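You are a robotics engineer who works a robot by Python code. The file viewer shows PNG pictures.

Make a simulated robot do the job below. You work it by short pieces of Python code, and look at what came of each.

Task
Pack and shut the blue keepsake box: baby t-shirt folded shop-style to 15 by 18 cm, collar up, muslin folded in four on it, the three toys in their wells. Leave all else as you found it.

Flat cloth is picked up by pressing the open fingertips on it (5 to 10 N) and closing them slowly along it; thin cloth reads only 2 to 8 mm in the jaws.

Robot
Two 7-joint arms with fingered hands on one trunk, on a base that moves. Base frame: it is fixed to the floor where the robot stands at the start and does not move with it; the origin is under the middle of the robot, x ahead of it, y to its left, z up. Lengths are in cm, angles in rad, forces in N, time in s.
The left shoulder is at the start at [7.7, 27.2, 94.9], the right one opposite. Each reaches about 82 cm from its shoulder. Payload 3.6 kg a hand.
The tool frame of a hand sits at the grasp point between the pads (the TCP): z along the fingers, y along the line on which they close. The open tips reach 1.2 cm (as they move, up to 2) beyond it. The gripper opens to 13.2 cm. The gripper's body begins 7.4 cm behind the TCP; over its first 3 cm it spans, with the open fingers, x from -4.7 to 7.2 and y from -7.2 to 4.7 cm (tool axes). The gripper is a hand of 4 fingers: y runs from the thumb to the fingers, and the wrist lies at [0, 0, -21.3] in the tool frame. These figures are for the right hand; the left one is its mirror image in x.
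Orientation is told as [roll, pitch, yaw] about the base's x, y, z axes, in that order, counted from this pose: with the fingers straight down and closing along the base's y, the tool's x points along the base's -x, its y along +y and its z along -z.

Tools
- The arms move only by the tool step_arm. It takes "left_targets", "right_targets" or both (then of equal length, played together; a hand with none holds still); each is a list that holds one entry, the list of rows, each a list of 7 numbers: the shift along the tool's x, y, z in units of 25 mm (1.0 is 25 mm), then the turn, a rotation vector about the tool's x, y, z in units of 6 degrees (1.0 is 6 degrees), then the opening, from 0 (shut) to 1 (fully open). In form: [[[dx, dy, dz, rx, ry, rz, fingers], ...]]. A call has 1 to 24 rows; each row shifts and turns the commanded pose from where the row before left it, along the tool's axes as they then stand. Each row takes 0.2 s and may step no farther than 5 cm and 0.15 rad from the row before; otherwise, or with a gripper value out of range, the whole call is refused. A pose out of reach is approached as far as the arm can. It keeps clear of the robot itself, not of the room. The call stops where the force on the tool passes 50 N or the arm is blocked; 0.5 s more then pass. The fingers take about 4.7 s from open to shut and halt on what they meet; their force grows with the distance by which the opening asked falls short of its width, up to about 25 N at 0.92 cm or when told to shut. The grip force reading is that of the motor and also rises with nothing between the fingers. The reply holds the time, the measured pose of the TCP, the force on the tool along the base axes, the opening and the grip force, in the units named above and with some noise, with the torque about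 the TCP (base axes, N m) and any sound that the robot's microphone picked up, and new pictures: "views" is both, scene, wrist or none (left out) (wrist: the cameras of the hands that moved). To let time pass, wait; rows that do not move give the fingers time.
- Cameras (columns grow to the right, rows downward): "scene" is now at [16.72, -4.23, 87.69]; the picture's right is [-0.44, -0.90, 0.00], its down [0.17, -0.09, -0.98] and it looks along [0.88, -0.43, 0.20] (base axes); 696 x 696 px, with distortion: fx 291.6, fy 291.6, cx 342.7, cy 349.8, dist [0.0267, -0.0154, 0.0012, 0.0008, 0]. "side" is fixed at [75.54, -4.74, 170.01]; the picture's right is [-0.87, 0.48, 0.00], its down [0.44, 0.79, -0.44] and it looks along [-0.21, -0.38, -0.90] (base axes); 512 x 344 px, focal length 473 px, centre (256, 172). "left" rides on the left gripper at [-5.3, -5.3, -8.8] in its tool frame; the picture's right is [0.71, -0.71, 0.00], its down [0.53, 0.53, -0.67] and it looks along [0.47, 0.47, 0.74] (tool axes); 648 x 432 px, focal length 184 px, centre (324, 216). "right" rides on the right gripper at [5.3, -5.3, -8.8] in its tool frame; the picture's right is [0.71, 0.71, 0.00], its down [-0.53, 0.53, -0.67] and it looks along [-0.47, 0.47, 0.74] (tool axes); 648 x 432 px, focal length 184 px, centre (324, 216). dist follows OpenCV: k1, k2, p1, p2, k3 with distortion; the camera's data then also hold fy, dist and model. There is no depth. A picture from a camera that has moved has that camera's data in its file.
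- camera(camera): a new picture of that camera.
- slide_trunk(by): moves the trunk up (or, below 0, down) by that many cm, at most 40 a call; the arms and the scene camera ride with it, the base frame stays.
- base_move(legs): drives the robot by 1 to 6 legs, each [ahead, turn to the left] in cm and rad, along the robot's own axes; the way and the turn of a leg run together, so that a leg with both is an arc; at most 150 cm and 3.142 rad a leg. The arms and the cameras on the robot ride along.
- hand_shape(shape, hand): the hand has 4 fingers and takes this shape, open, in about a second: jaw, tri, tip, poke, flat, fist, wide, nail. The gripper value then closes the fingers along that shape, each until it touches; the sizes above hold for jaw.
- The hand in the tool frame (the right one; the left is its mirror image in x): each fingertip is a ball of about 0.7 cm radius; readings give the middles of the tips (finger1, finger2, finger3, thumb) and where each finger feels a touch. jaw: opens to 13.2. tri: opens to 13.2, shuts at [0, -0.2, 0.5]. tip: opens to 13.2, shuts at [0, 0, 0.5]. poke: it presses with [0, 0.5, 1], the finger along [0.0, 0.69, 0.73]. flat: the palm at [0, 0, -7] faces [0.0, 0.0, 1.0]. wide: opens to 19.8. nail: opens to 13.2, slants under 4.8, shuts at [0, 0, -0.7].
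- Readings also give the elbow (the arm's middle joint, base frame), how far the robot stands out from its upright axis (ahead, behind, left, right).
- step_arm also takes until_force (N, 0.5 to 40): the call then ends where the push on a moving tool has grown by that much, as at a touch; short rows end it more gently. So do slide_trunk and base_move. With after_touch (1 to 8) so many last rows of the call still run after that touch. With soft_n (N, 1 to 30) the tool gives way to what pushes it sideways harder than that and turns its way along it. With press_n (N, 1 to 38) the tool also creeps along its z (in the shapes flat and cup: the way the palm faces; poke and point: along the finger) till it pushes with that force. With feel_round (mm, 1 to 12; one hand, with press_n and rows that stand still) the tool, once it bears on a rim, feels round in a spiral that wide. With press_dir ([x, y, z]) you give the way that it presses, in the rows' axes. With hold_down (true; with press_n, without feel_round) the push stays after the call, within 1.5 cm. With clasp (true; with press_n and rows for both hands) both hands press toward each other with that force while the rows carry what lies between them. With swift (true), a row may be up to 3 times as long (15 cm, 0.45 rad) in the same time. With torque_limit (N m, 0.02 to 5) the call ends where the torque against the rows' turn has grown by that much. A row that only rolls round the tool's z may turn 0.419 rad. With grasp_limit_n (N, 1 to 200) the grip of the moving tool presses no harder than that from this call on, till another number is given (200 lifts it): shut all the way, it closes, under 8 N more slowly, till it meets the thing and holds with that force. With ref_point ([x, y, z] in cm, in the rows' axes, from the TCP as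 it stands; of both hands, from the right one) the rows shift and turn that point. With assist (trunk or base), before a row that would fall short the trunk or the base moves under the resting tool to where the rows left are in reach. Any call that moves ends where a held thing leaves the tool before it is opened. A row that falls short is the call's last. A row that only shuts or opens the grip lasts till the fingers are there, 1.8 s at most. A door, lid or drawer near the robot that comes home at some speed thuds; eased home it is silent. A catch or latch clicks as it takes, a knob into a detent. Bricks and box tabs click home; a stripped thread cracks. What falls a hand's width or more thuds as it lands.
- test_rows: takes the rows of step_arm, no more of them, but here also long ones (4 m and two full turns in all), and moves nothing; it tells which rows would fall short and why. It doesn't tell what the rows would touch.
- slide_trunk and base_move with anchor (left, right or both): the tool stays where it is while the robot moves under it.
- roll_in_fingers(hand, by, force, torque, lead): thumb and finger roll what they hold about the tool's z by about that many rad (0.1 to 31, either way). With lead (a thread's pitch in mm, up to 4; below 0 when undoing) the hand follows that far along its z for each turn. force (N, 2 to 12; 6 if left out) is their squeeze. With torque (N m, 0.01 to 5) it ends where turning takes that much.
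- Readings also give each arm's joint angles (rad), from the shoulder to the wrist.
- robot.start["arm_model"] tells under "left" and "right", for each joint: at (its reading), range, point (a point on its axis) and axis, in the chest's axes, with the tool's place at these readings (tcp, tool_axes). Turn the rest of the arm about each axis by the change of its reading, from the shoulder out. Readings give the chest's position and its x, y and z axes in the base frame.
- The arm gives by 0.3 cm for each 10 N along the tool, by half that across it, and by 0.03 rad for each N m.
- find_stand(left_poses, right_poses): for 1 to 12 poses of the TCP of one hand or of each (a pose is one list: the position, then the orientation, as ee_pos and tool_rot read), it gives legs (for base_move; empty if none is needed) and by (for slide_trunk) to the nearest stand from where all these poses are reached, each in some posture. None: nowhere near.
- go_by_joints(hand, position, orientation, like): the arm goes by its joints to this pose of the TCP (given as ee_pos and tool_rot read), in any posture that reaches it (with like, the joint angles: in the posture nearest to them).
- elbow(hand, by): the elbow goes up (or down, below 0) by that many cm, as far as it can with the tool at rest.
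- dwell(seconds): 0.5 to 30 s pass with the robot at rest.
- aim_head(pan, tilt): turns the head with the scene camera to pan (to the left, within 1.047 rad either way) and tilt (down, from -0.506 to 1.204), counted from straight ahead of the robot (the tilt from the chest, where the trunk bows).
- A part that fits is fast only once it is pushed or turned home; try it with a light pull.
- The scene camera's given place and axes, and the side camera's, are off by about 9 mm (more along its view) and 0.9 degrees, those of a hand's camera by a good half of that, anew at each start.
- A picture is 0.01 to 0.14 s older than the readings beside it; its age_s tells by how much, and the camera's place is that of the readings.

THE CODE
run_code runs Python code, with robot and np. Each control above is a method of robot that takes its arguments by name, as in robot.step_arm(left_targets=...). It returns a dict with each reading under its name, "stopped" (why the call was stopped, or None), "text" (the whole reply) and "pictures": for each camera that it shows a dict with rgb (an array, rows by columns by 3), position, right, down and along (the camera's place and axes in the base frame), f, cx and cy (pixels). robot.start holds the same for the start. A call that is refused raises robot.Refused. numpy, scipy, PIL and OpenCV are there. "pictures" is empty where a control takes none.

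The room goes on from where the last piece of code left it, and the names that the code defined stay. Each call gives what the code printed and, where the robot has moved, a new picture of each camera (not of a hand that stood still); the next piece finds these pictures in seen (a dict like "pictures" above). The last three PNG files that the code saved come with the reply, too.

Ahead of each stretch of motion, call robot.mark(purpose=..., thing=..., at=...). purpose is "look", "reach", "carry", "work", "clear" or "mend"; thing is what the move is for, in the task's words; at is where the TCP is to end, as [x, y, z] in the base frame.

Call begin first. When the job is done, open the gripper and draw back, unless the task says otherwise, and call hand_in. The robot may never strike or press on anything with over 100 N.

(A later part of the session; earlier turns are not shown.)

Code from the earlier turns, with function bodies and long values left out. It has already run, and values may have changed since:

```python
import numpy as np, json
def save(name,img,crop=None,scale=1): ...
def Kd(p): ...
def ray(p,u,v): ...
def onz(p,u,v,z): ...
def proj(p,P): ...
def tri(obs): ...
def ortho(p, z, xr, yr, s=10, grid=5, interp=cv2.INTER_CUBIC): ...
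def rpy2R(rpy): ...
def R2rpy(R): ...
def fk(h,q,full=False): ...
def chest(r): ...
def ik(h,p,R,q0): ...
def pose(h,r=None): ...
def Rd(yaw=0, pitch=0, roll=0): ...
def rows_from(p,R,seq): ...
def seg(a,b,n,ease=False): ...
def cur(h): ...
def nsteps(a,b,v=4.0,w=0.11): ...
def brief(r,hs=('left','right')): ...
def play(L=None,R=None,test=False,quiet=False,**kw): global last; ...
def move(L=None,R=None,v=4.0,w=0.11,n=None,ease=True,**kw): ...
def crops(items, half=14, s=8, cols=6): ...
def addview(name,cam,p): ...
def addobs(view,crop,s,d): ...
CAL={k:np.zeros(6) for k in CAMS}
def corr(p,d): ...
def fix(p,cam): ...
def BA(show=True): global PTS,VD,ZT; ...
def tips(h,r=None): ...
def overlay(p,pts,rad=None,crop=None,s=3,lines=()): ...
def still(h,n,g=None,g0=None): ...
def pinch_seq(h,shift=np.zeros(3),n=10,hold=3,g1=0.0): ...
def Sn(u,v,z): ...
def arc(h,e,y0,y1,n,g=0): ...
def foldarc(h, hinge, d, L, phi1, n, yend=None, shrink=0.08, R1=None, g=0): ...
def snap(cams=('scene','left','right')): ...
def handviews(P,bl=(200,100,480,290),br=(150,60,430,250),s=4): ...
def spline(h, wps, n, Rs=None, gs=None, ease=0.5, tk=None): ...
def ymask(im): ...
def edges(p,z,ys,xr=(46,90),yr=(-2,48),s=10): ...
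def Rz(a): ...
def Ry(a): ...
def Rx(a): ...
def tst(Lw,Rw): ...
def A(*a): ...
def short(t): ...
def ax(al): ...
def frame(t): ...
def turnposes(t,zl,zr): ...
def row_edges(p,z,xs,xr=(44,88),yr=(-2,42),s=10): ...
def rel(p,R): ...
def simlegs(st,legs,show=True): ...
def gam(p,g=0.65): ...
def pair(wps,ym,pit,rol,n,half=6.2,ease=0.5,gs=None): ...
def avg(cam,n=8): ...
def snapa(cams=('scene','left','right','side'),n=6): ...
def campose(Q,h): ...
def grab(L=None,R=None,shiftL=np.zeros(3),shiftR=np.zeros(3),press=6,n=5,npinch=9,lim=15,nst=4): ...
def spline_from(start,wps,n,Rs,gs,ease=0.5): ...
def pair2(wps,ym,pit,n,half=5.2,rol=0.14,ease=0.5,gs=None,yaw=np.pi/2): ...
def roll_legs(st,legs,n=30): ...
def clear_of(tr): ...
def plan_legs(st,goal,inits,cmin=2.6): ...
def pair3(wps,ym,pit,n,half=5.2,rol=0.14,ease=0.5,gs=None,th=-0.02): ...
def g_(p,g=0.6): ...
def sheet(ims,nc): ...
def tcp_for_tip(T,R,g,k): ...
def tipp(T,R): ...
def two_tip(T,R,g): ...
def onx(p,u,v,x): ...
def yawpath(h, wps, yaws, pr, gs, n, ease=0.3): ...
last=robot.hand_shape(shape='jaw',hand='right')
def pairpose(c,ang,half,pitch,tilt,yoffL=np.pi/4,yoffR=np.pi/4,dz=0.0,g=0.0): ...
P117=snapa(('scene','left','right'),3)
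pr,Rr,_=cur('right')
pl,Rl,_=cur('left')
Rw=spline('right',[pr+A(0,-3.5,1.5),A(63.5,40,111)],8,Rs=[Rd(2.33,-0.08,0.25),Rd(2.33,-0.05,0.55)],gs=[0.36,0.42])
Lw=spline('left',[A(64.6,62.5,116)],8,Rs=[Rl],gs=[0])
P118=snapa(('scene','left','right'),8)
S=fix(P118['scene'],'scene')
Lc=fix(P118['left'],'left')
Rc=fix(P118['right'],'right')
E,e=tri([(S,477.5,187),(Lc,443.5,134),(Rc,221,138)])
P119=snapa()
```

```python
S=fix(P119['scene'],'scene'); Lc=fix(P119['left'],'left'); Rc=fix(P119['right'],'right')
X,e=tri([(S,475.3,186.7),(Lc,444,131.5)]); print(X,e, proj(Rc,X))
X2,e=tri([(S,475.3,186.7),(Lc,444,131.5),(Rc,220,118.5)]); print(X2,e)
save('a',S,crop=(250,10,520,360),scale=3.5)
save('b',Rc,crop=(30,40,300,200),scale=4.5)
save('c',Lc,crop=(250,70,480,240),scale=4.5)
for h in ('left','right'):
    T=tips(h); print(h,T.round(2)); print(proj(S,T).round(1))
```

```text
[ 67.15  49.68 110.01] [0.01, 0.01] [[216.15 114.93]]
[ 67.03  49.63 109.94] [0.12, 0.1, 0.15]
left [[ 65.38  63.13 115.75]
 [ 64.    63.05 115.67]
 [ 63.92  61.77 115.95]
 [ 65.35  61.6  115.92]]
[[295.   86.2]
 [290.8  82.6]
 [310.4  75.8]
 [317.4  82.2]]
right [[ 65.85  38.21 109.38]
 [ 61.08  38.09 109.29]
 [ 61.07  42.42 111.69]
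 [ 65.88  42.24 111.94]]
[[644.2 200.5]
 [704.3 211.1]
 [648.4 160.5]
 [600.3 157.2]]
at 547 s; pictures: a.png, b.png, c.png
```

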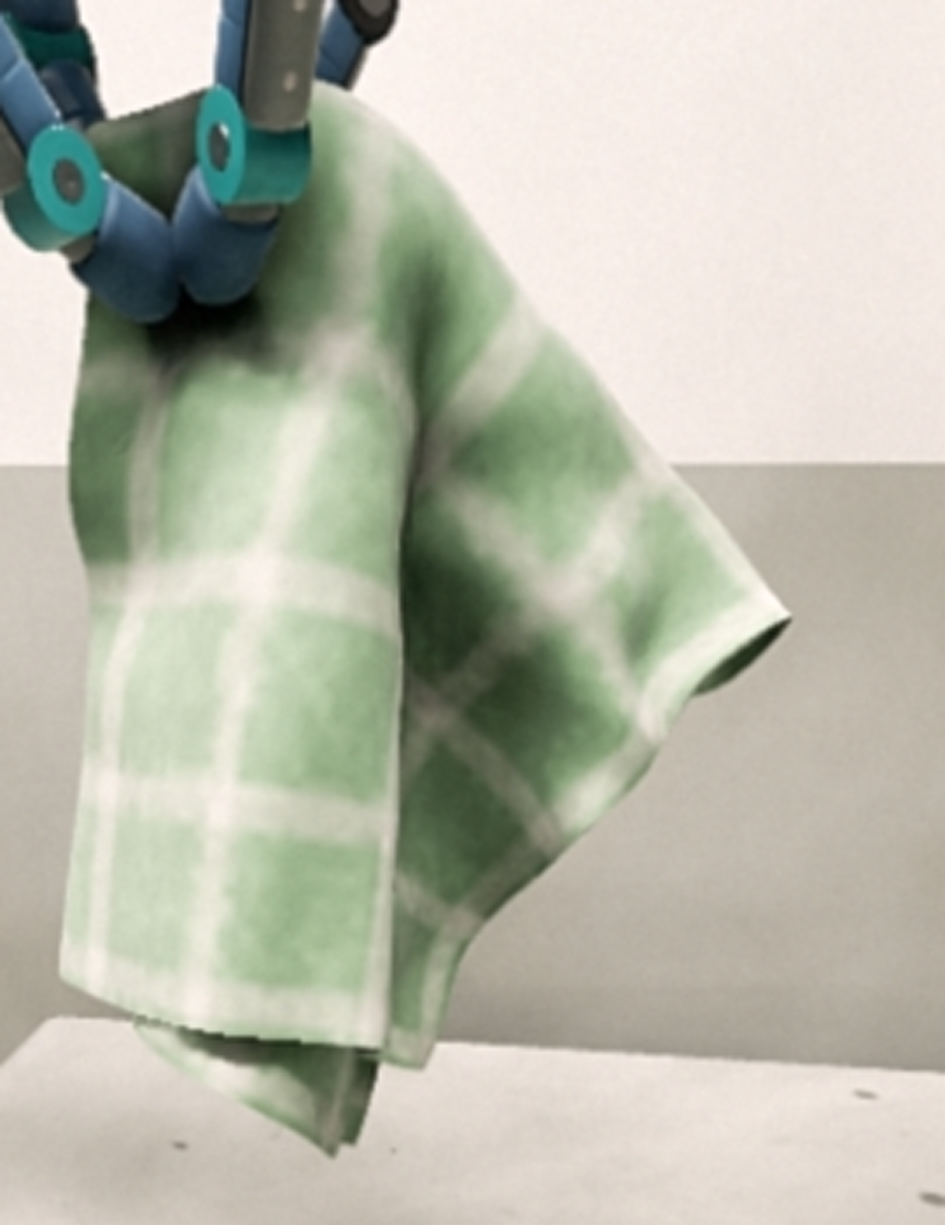

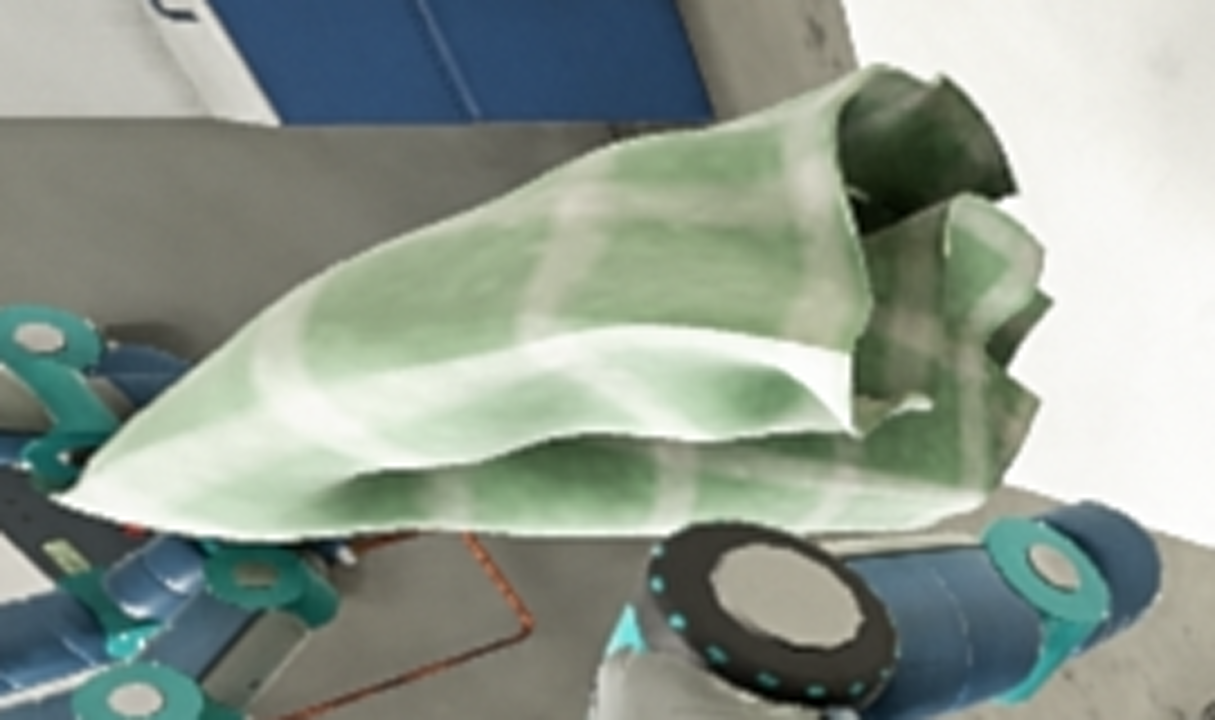

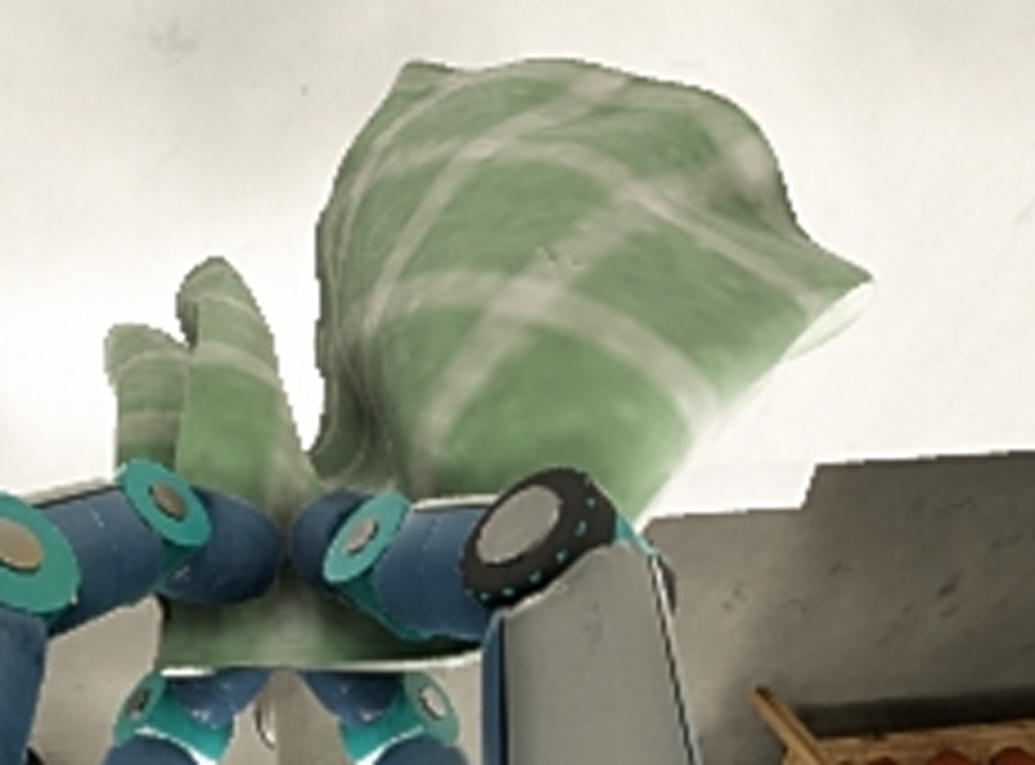

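```python
Rg=Rd(5*np.pi/4,0,1.4)
Rm=Rd(3*np.pi/4+0.8,0,1.0)
pre=np.array([66.3,46.0,110.6])
s=spline('right',[[65,41.5,111.0],pre],16,Rs=[Rm,Rg],gs=[0.42,0.42],tk=[1,2],ease=0.3)
print(short(tst(None,s)))
print(Rg.round(2))
rows=rows_from(*pose('right'),s); print(np.abs(np.array(rows)).max(0), np.linalg.norm(np.array(rows)[:,3:6],axis=1).max()*np.pi/30)
```

```text
every row is in reach
[[ 0.71  0.71  0.  ]
 [ 0.12 -0.12  0.99]
 [ 0.7  -0.7  -0.17]]
[0.09 0.09 0.25 0.58 0.3  1.07 0.42] 0.1315137421990096
at 547 s; pictures: scene, side
```

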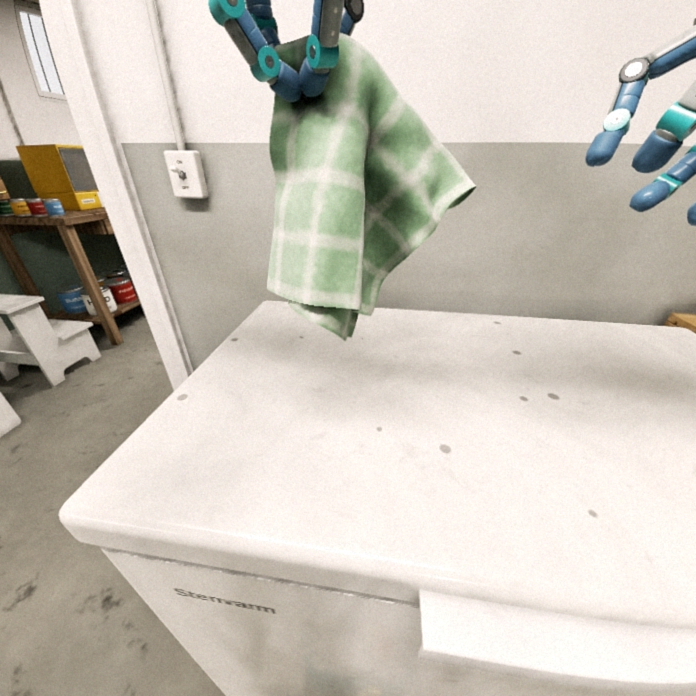

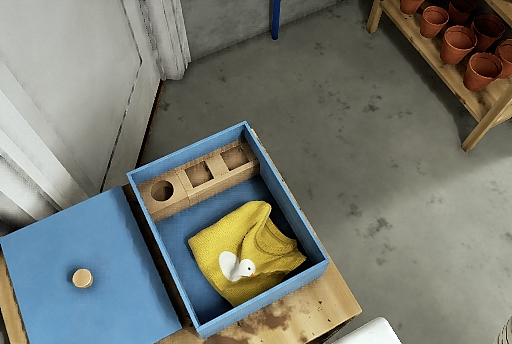

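```python
robot.mark(purpose='mend',thing='muslin',at=pre.tolist())
play(R=s)
P120=snapa(('scene','left','right'))
save('a',P120['scene'],crop=(250,10,696,360),scale=2.5)
save('b',P120['right'],scale=2)
save('c',P120['left'],scale=2)
print(tips('right').round(2))
```

```text
t 550.6 stopped None base [22.29, 57.02, -0.034] chest [22.5, 56.89, 121.92]
  right [66.34, 46.04, 110.58] [-1.338, 0.773, -2.977] F [-1.0, 0.1, -0.5] w 5.44 gf 0.0 q [0.592, 0.611, -0.3, 1.766, -1.173, 1.171, -1.731]
  > right joints allow a turn about the tool's z of: [6.283, -1.396]
  > stops so far: 1
[[ 68.73  47.03 112.8 ]
 [ 68.85  46.07 108.13]
 [ 63.9   46.25 108.11]
 [ 63.95  46.95 112.88]]
at 551 s; pictures: scene, right, side, a.png, b.png, c.png
```

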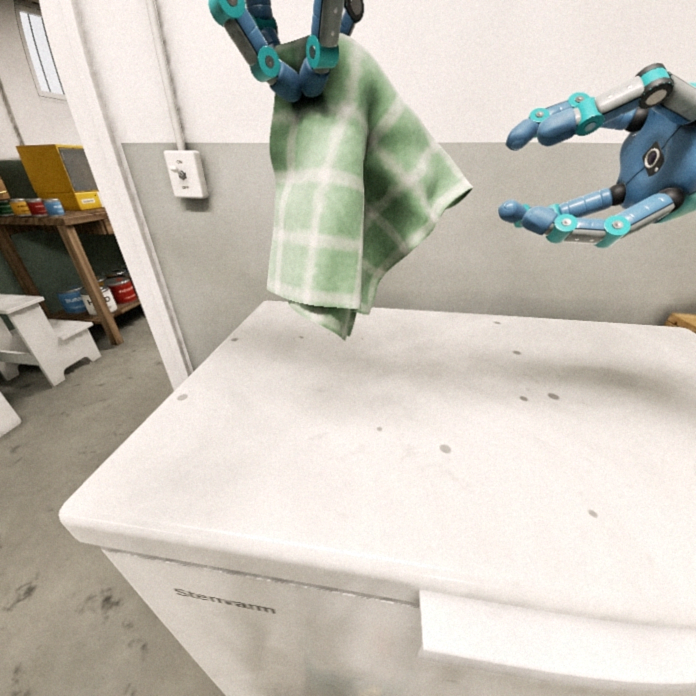

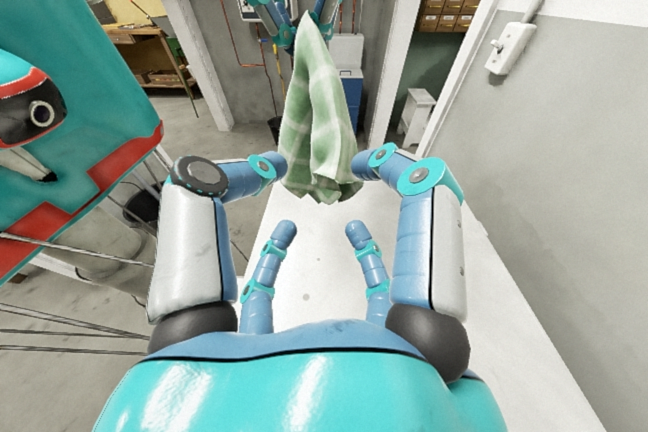

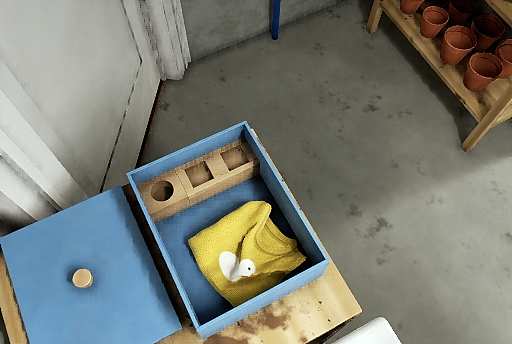

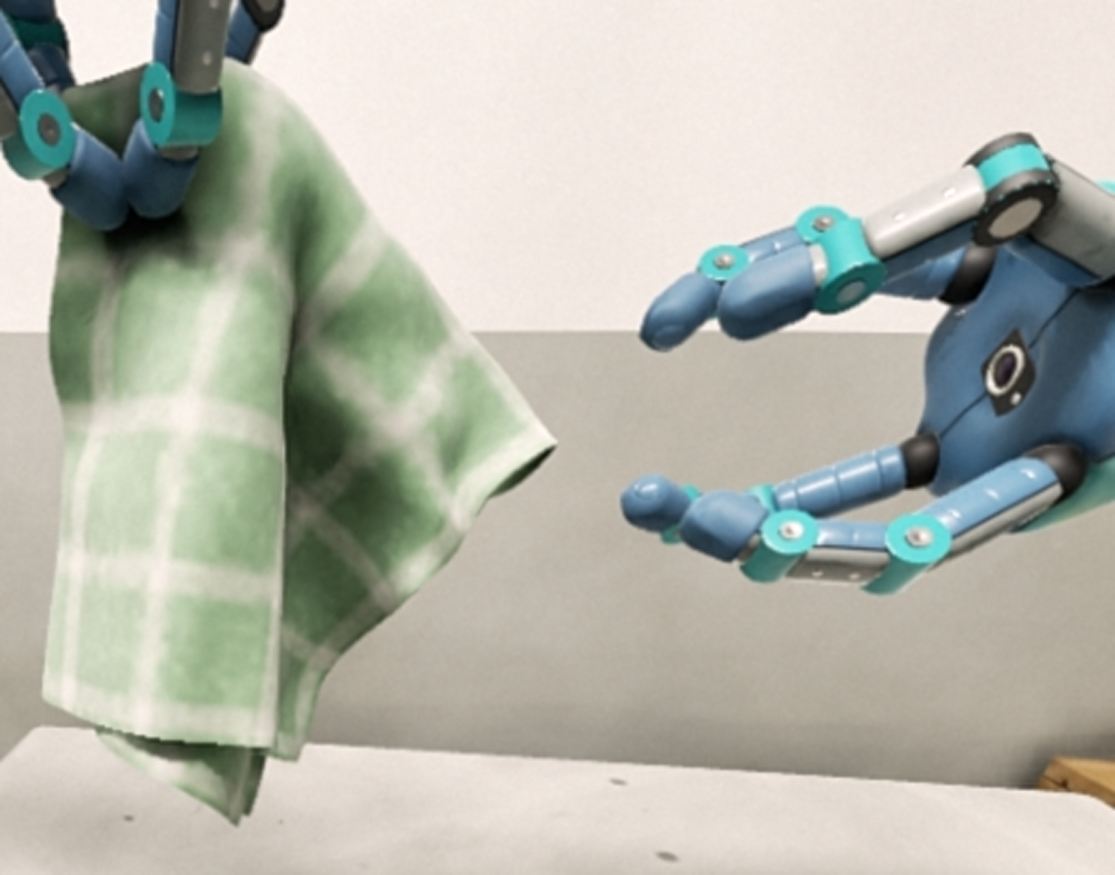

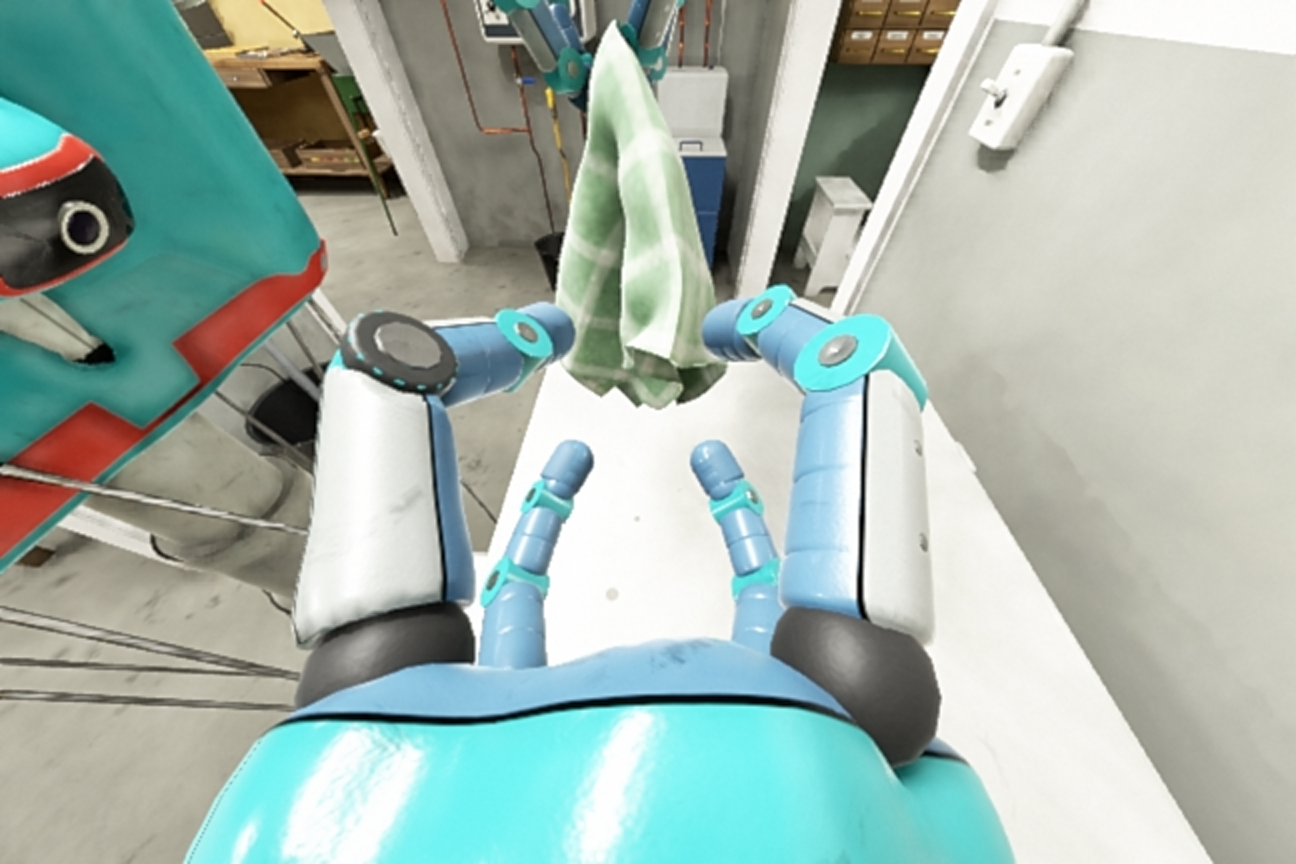

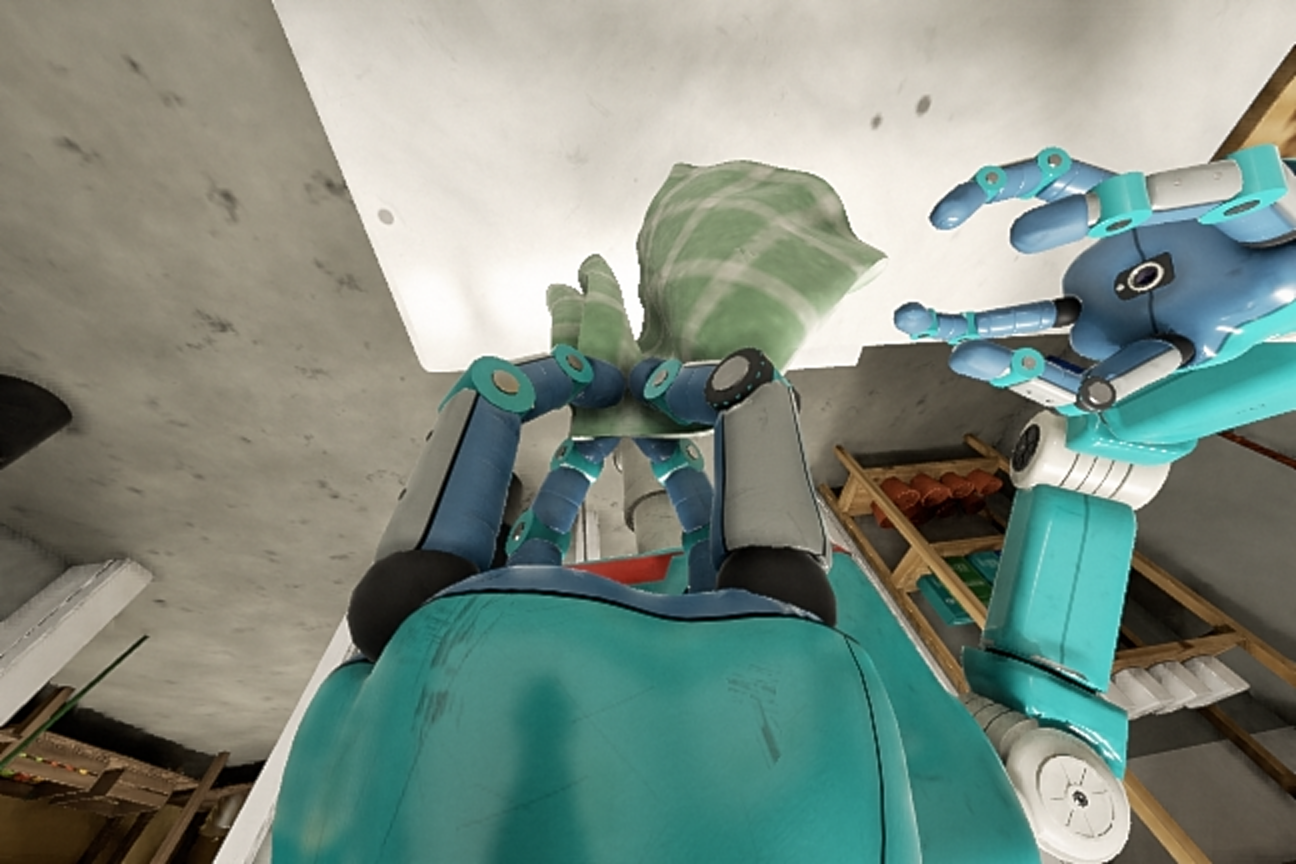

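```python
S=fix(P120['scene'],'scene'); Lc=fix(P120['left'],'left'); Rc=fix(P120['right'],'right')
save('a',gam(Rc,1.4),crop=(260,80,390,230),scale=7)
print(tri([(S,250+557/2.5,10+443/2.5),(Lc,443.5,128.5),(Rc,334.5,179)]))
print(tri([(S,250+557/2.5,10+443/2.5),(Rc,313,174)]))
print(proj(S,tips('right')), proj(Lc,tips('right'))*2, proj(Rc,tips('right'))*2)
```

```text
(array([ 67.36,  49.71, 109.83]), [0.17, 0.01, 0.17])
(array([ 65.65,  50.18, 109.91]), [0.15, 0.15])
[[515.31 144.21]
 [508.97 211.55]
 [531.85 220.24]
 [546.38 137.37]] [[1016.17  230.88]
 [ 945.12  211.39]
 [ 901.63  313.47]
 [ 959.34  349.  ]] [[726.59 333.16]
 [711.58 455.67]
 [577.15 450.85]
 [556.31 331.66]]
at 551 s; pictures: a.png
```

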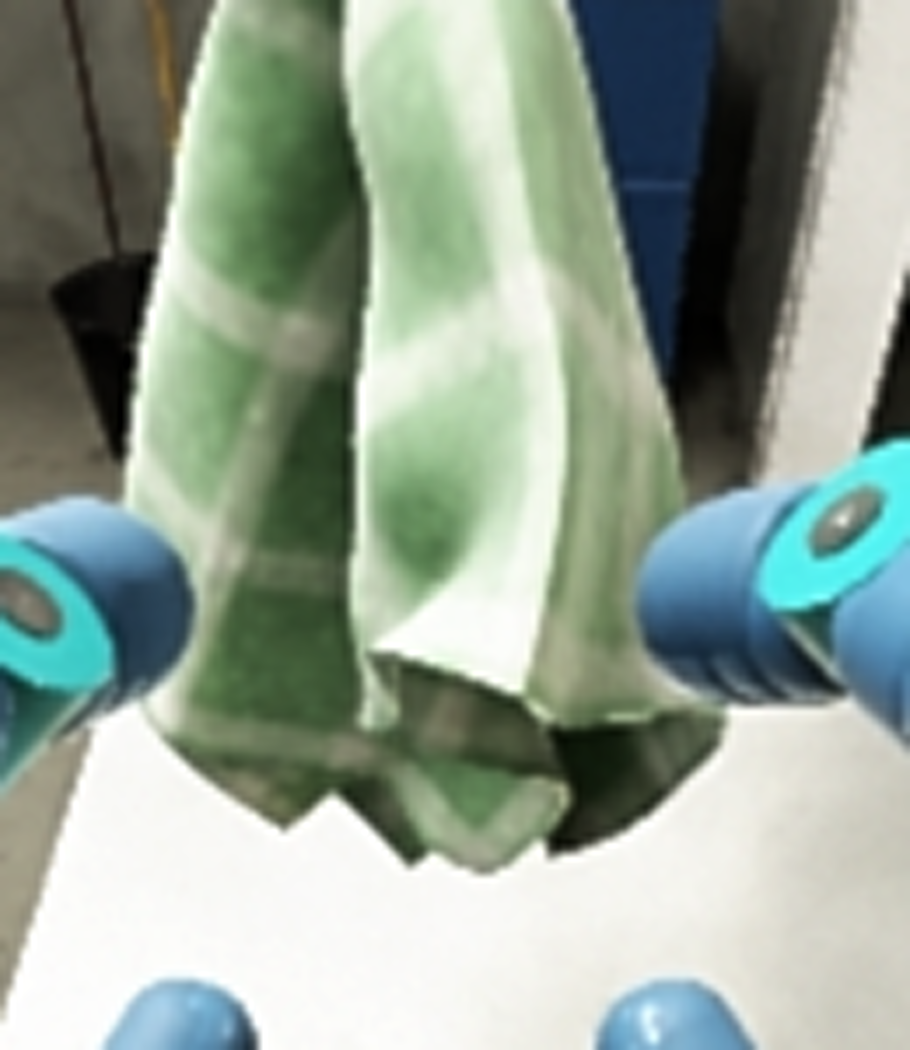

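```python
pg=np.array([66.85,51.4,110.1])
robot.mark(purpose='reach',thing='muslin',at=pg.tolist())
move(R=(pg,Rg,0.40),n=5,quiet=True)
P121=snap(('scene','left','right'))
play(R=still('right',8,0.0)+[(cur('right')[0],cur('right')[1],0.0)]*2,grasp_limit_n=18)
P122=snapa(('scene','left','right'))
save('a',np.hstack([P121['scene']['rgb'][10:360,250:600],P122['scene']['rgb'][10:360,250:600]]),scale=2)
save('b',P122['right'],crop=(170,40,480,330),scale=3.5)
save('c',P122['left'],crop=(250,40,600,260),scale=3.5)
print(tips('right').round(2))
```

```text
t 556.4 stopped None base [22.29, 57.02, -0.034] chest [22.5, 56.88, 121.92]
  right [66.88, 51.37, 110.07] [-1.33, 0.77, -2.977] F [-1.1, 0.2, -0.3] w 1.4 gf 18.0 q [0.653, 0.527, -0.398, 1.751, -1.272, 1.082, -1.681]
  > left_mean force: [-0.09, -0.25, -0.89]
  > right_mean force: [-0.98, 0.04, -0.43]
  > right joints allow a turn about the tool's z of: [6.283, -1.222]
  > stops so far: 1
[[ 67.33  51.66 110.42]
 [ 67.3   51.47 109.61]
 [ 66.36  51.49 109.54]
 [ 66.17  51.88 110.69]]
at 557 s; pictures: scene, right, side, a.png, b.png, c.png
```

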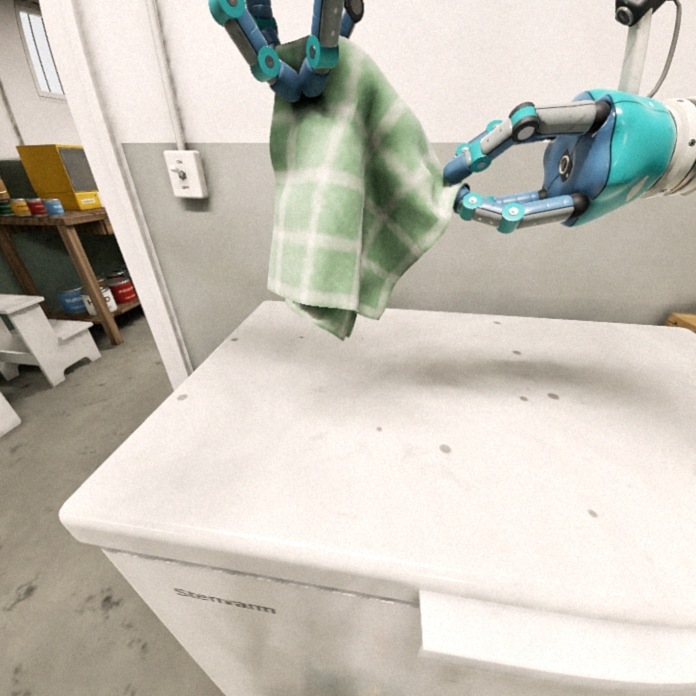

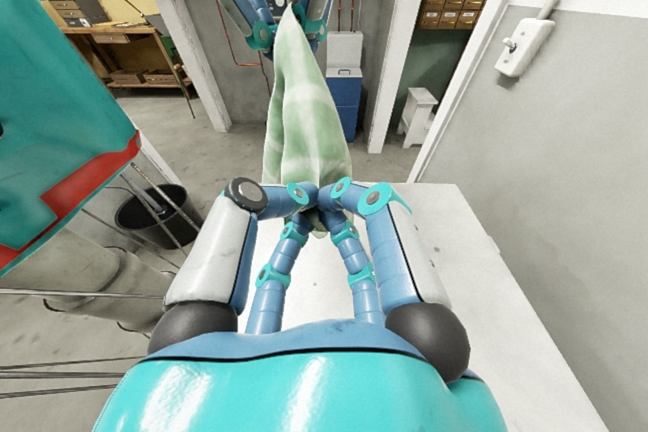

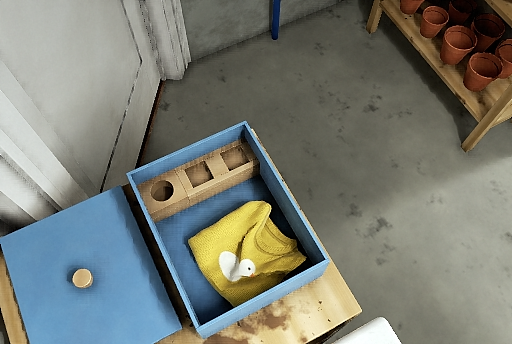

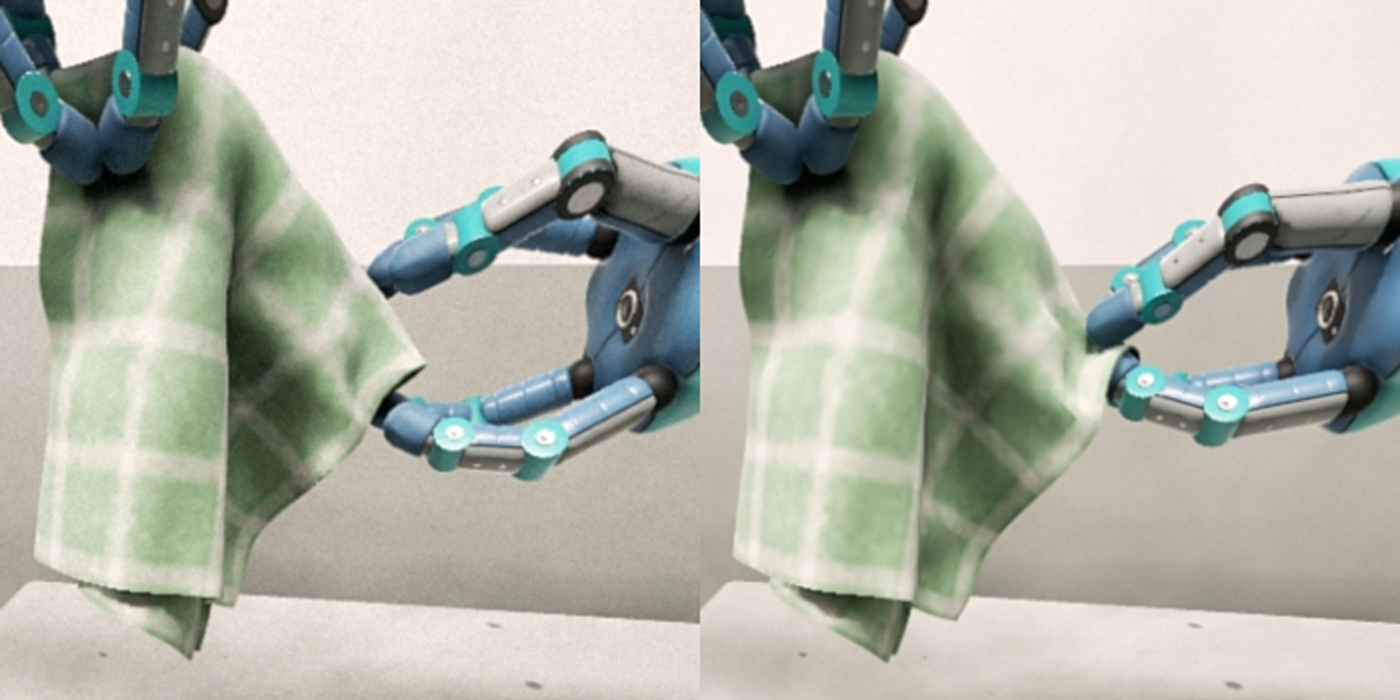

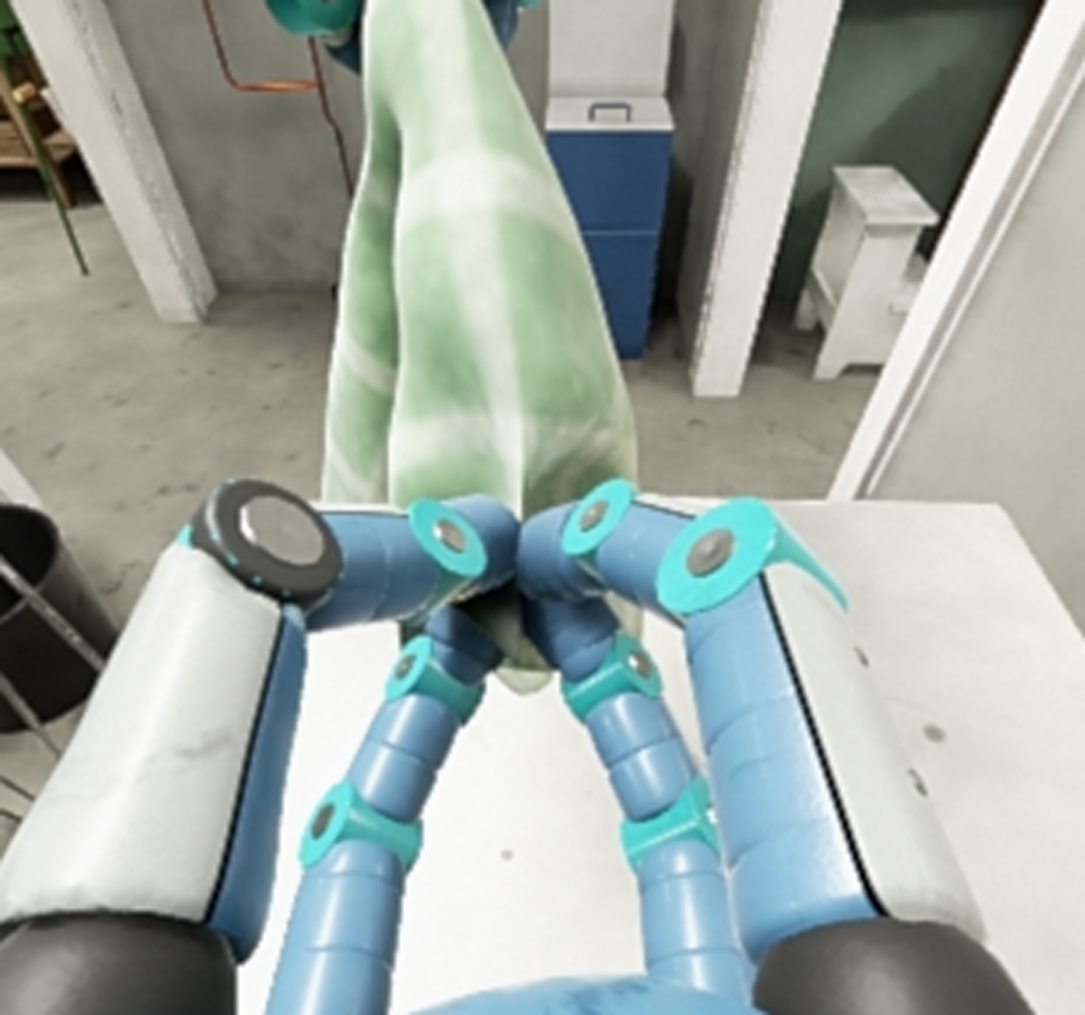

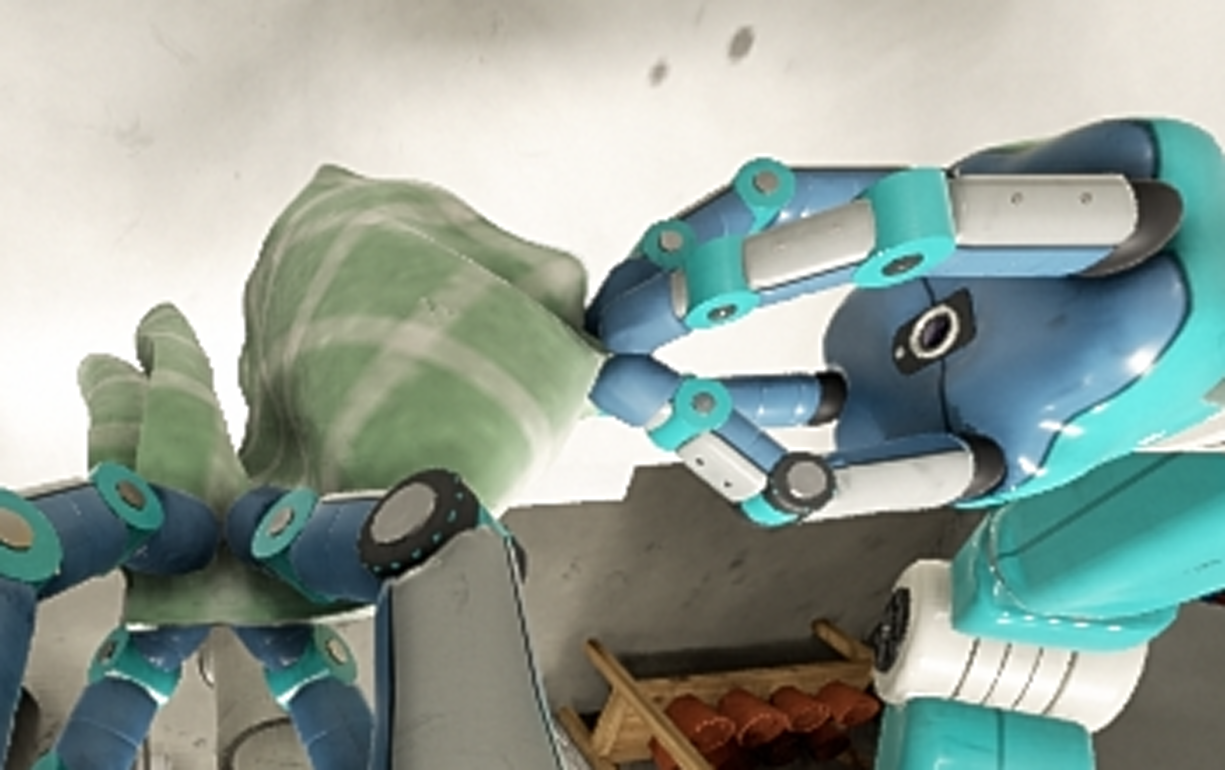

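```python
print([l for l in last['text'].split('\n') if 'touch' in l or 'fingertips' in l])
pR=np.array([62.5,49.5,123.5]); RR=Rd(5*np.pi/4,-0.1,0.55)
pL=np.array([62.0,60.5,119.5]); RL=Rd(np.pi/4-0.034,-0.1,-0.6)
sR=seg(cur('right'),(pR,RR,0.0),10,True); sL=seg(cur('left'),(pL,RL,0.0),10,True)
print([round(float(np.linalg.norm(a[0]-b[0])),1) for a,b in zip(sR,sL)])
print(short(tst(sL,sR)))
# later pose
print(short(tst(None,sR+seg(sR[-1],(np.array([61,49.5,124]),Rd(3*np.pi/4,-0.1,0.4),0.0),7,False)+seg((np.array([61,49.5,124]),Rd(3*np.pi/4,-0.1,0.4),0.0),(np.array([61,49.5,124]),Rd(np.pi/4,-0.1,0.3),0.0),7,False))))
```

```text
['left_fingertips: [[-1.07, -0.02, 0.21], [-0.01, 0.88, 0.17], [0.93, -0.03, 0.06], [0.0, -1.12, 0.25]]', 'right_fingertips: [[0.6, 0.04, 0.23], [-0.01, 0.61, 0.18], [-0.72, -0.01, 0.21], [-0.01, -1.0, 0.39]]']
[12.5, 12.1, 11.7, 11.4, 11.2, 11.1, 11.2, 11.3, 11.5, 11.7]
every row is in reach
every row is in reach
at 561 s; pictures: scene, side
```

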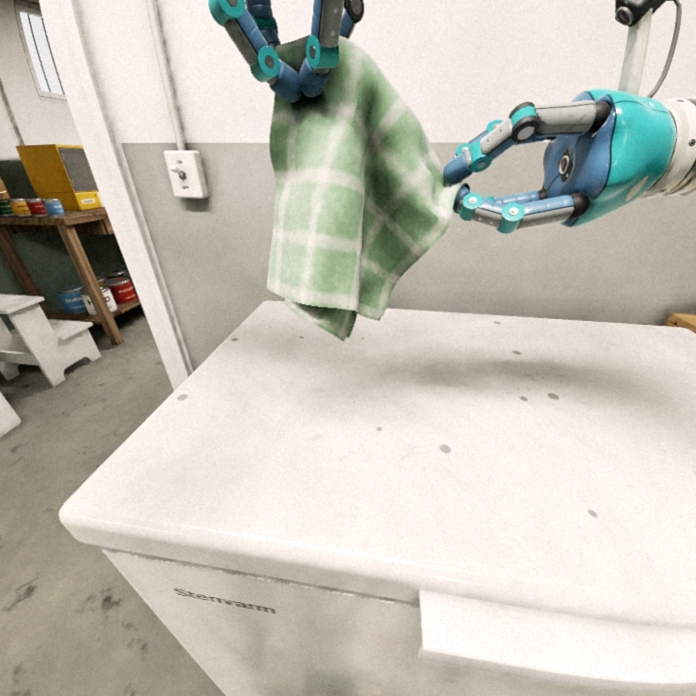

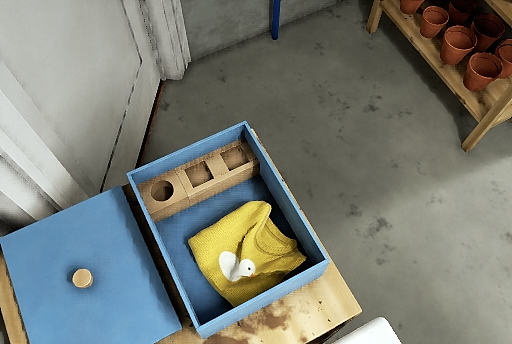

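```python
robot.mark(purpose='work',thing='muslin',at=pR.tolist())
play(L=sL,R=sR)
P123=snapa(('scene','left','right'))
save('a',P123['scene'],crop=(200,0,600,360),scale=2.5)
save('b',P123['right'],crop=(120,0,520,330),scale=3)
save('c',P123['left'],crop=(200,0,648,330),scale=3)
print(last['right_fingertips'])
```

```text
t 563.1 stopped None base [22.29, 57.02, -0.034] chest [22.49, 56.88, 122.04]
  left [61.97, 60.53, 119.44] [-0.531, 0.311, 0.637] F [-0.3, 0.1, -2.4] w 1.92 gf 17.6 q [1.449, 0.904, -0.843, 2.009, -1.374, 1.302, 0.635]
  right [62.51, 49.49, 123.55] [-0.338, 0.452, -2.401] F [-0.3, 0.5, -1.3] w 1.4 gf 18.0 q [1.417, 0.756, -0.607, 1.855, -1.372, 1.609, -0.991]
  > left joints allow a turn about the tool's z of: [3.665, -2.443]
  > right joints allow a turn about the tool's z of: [5.236, -1.92]
  > stops so far: 1
[[0.6, 0.04, 0.23], [-0.01, 0.61, 0.18], [-0.72, -0.01, 0.21], [-0.01, -1.0, 0.39]]
at 563 s; pictures: scene, right, left, side, a.png, b.png, c.png
```

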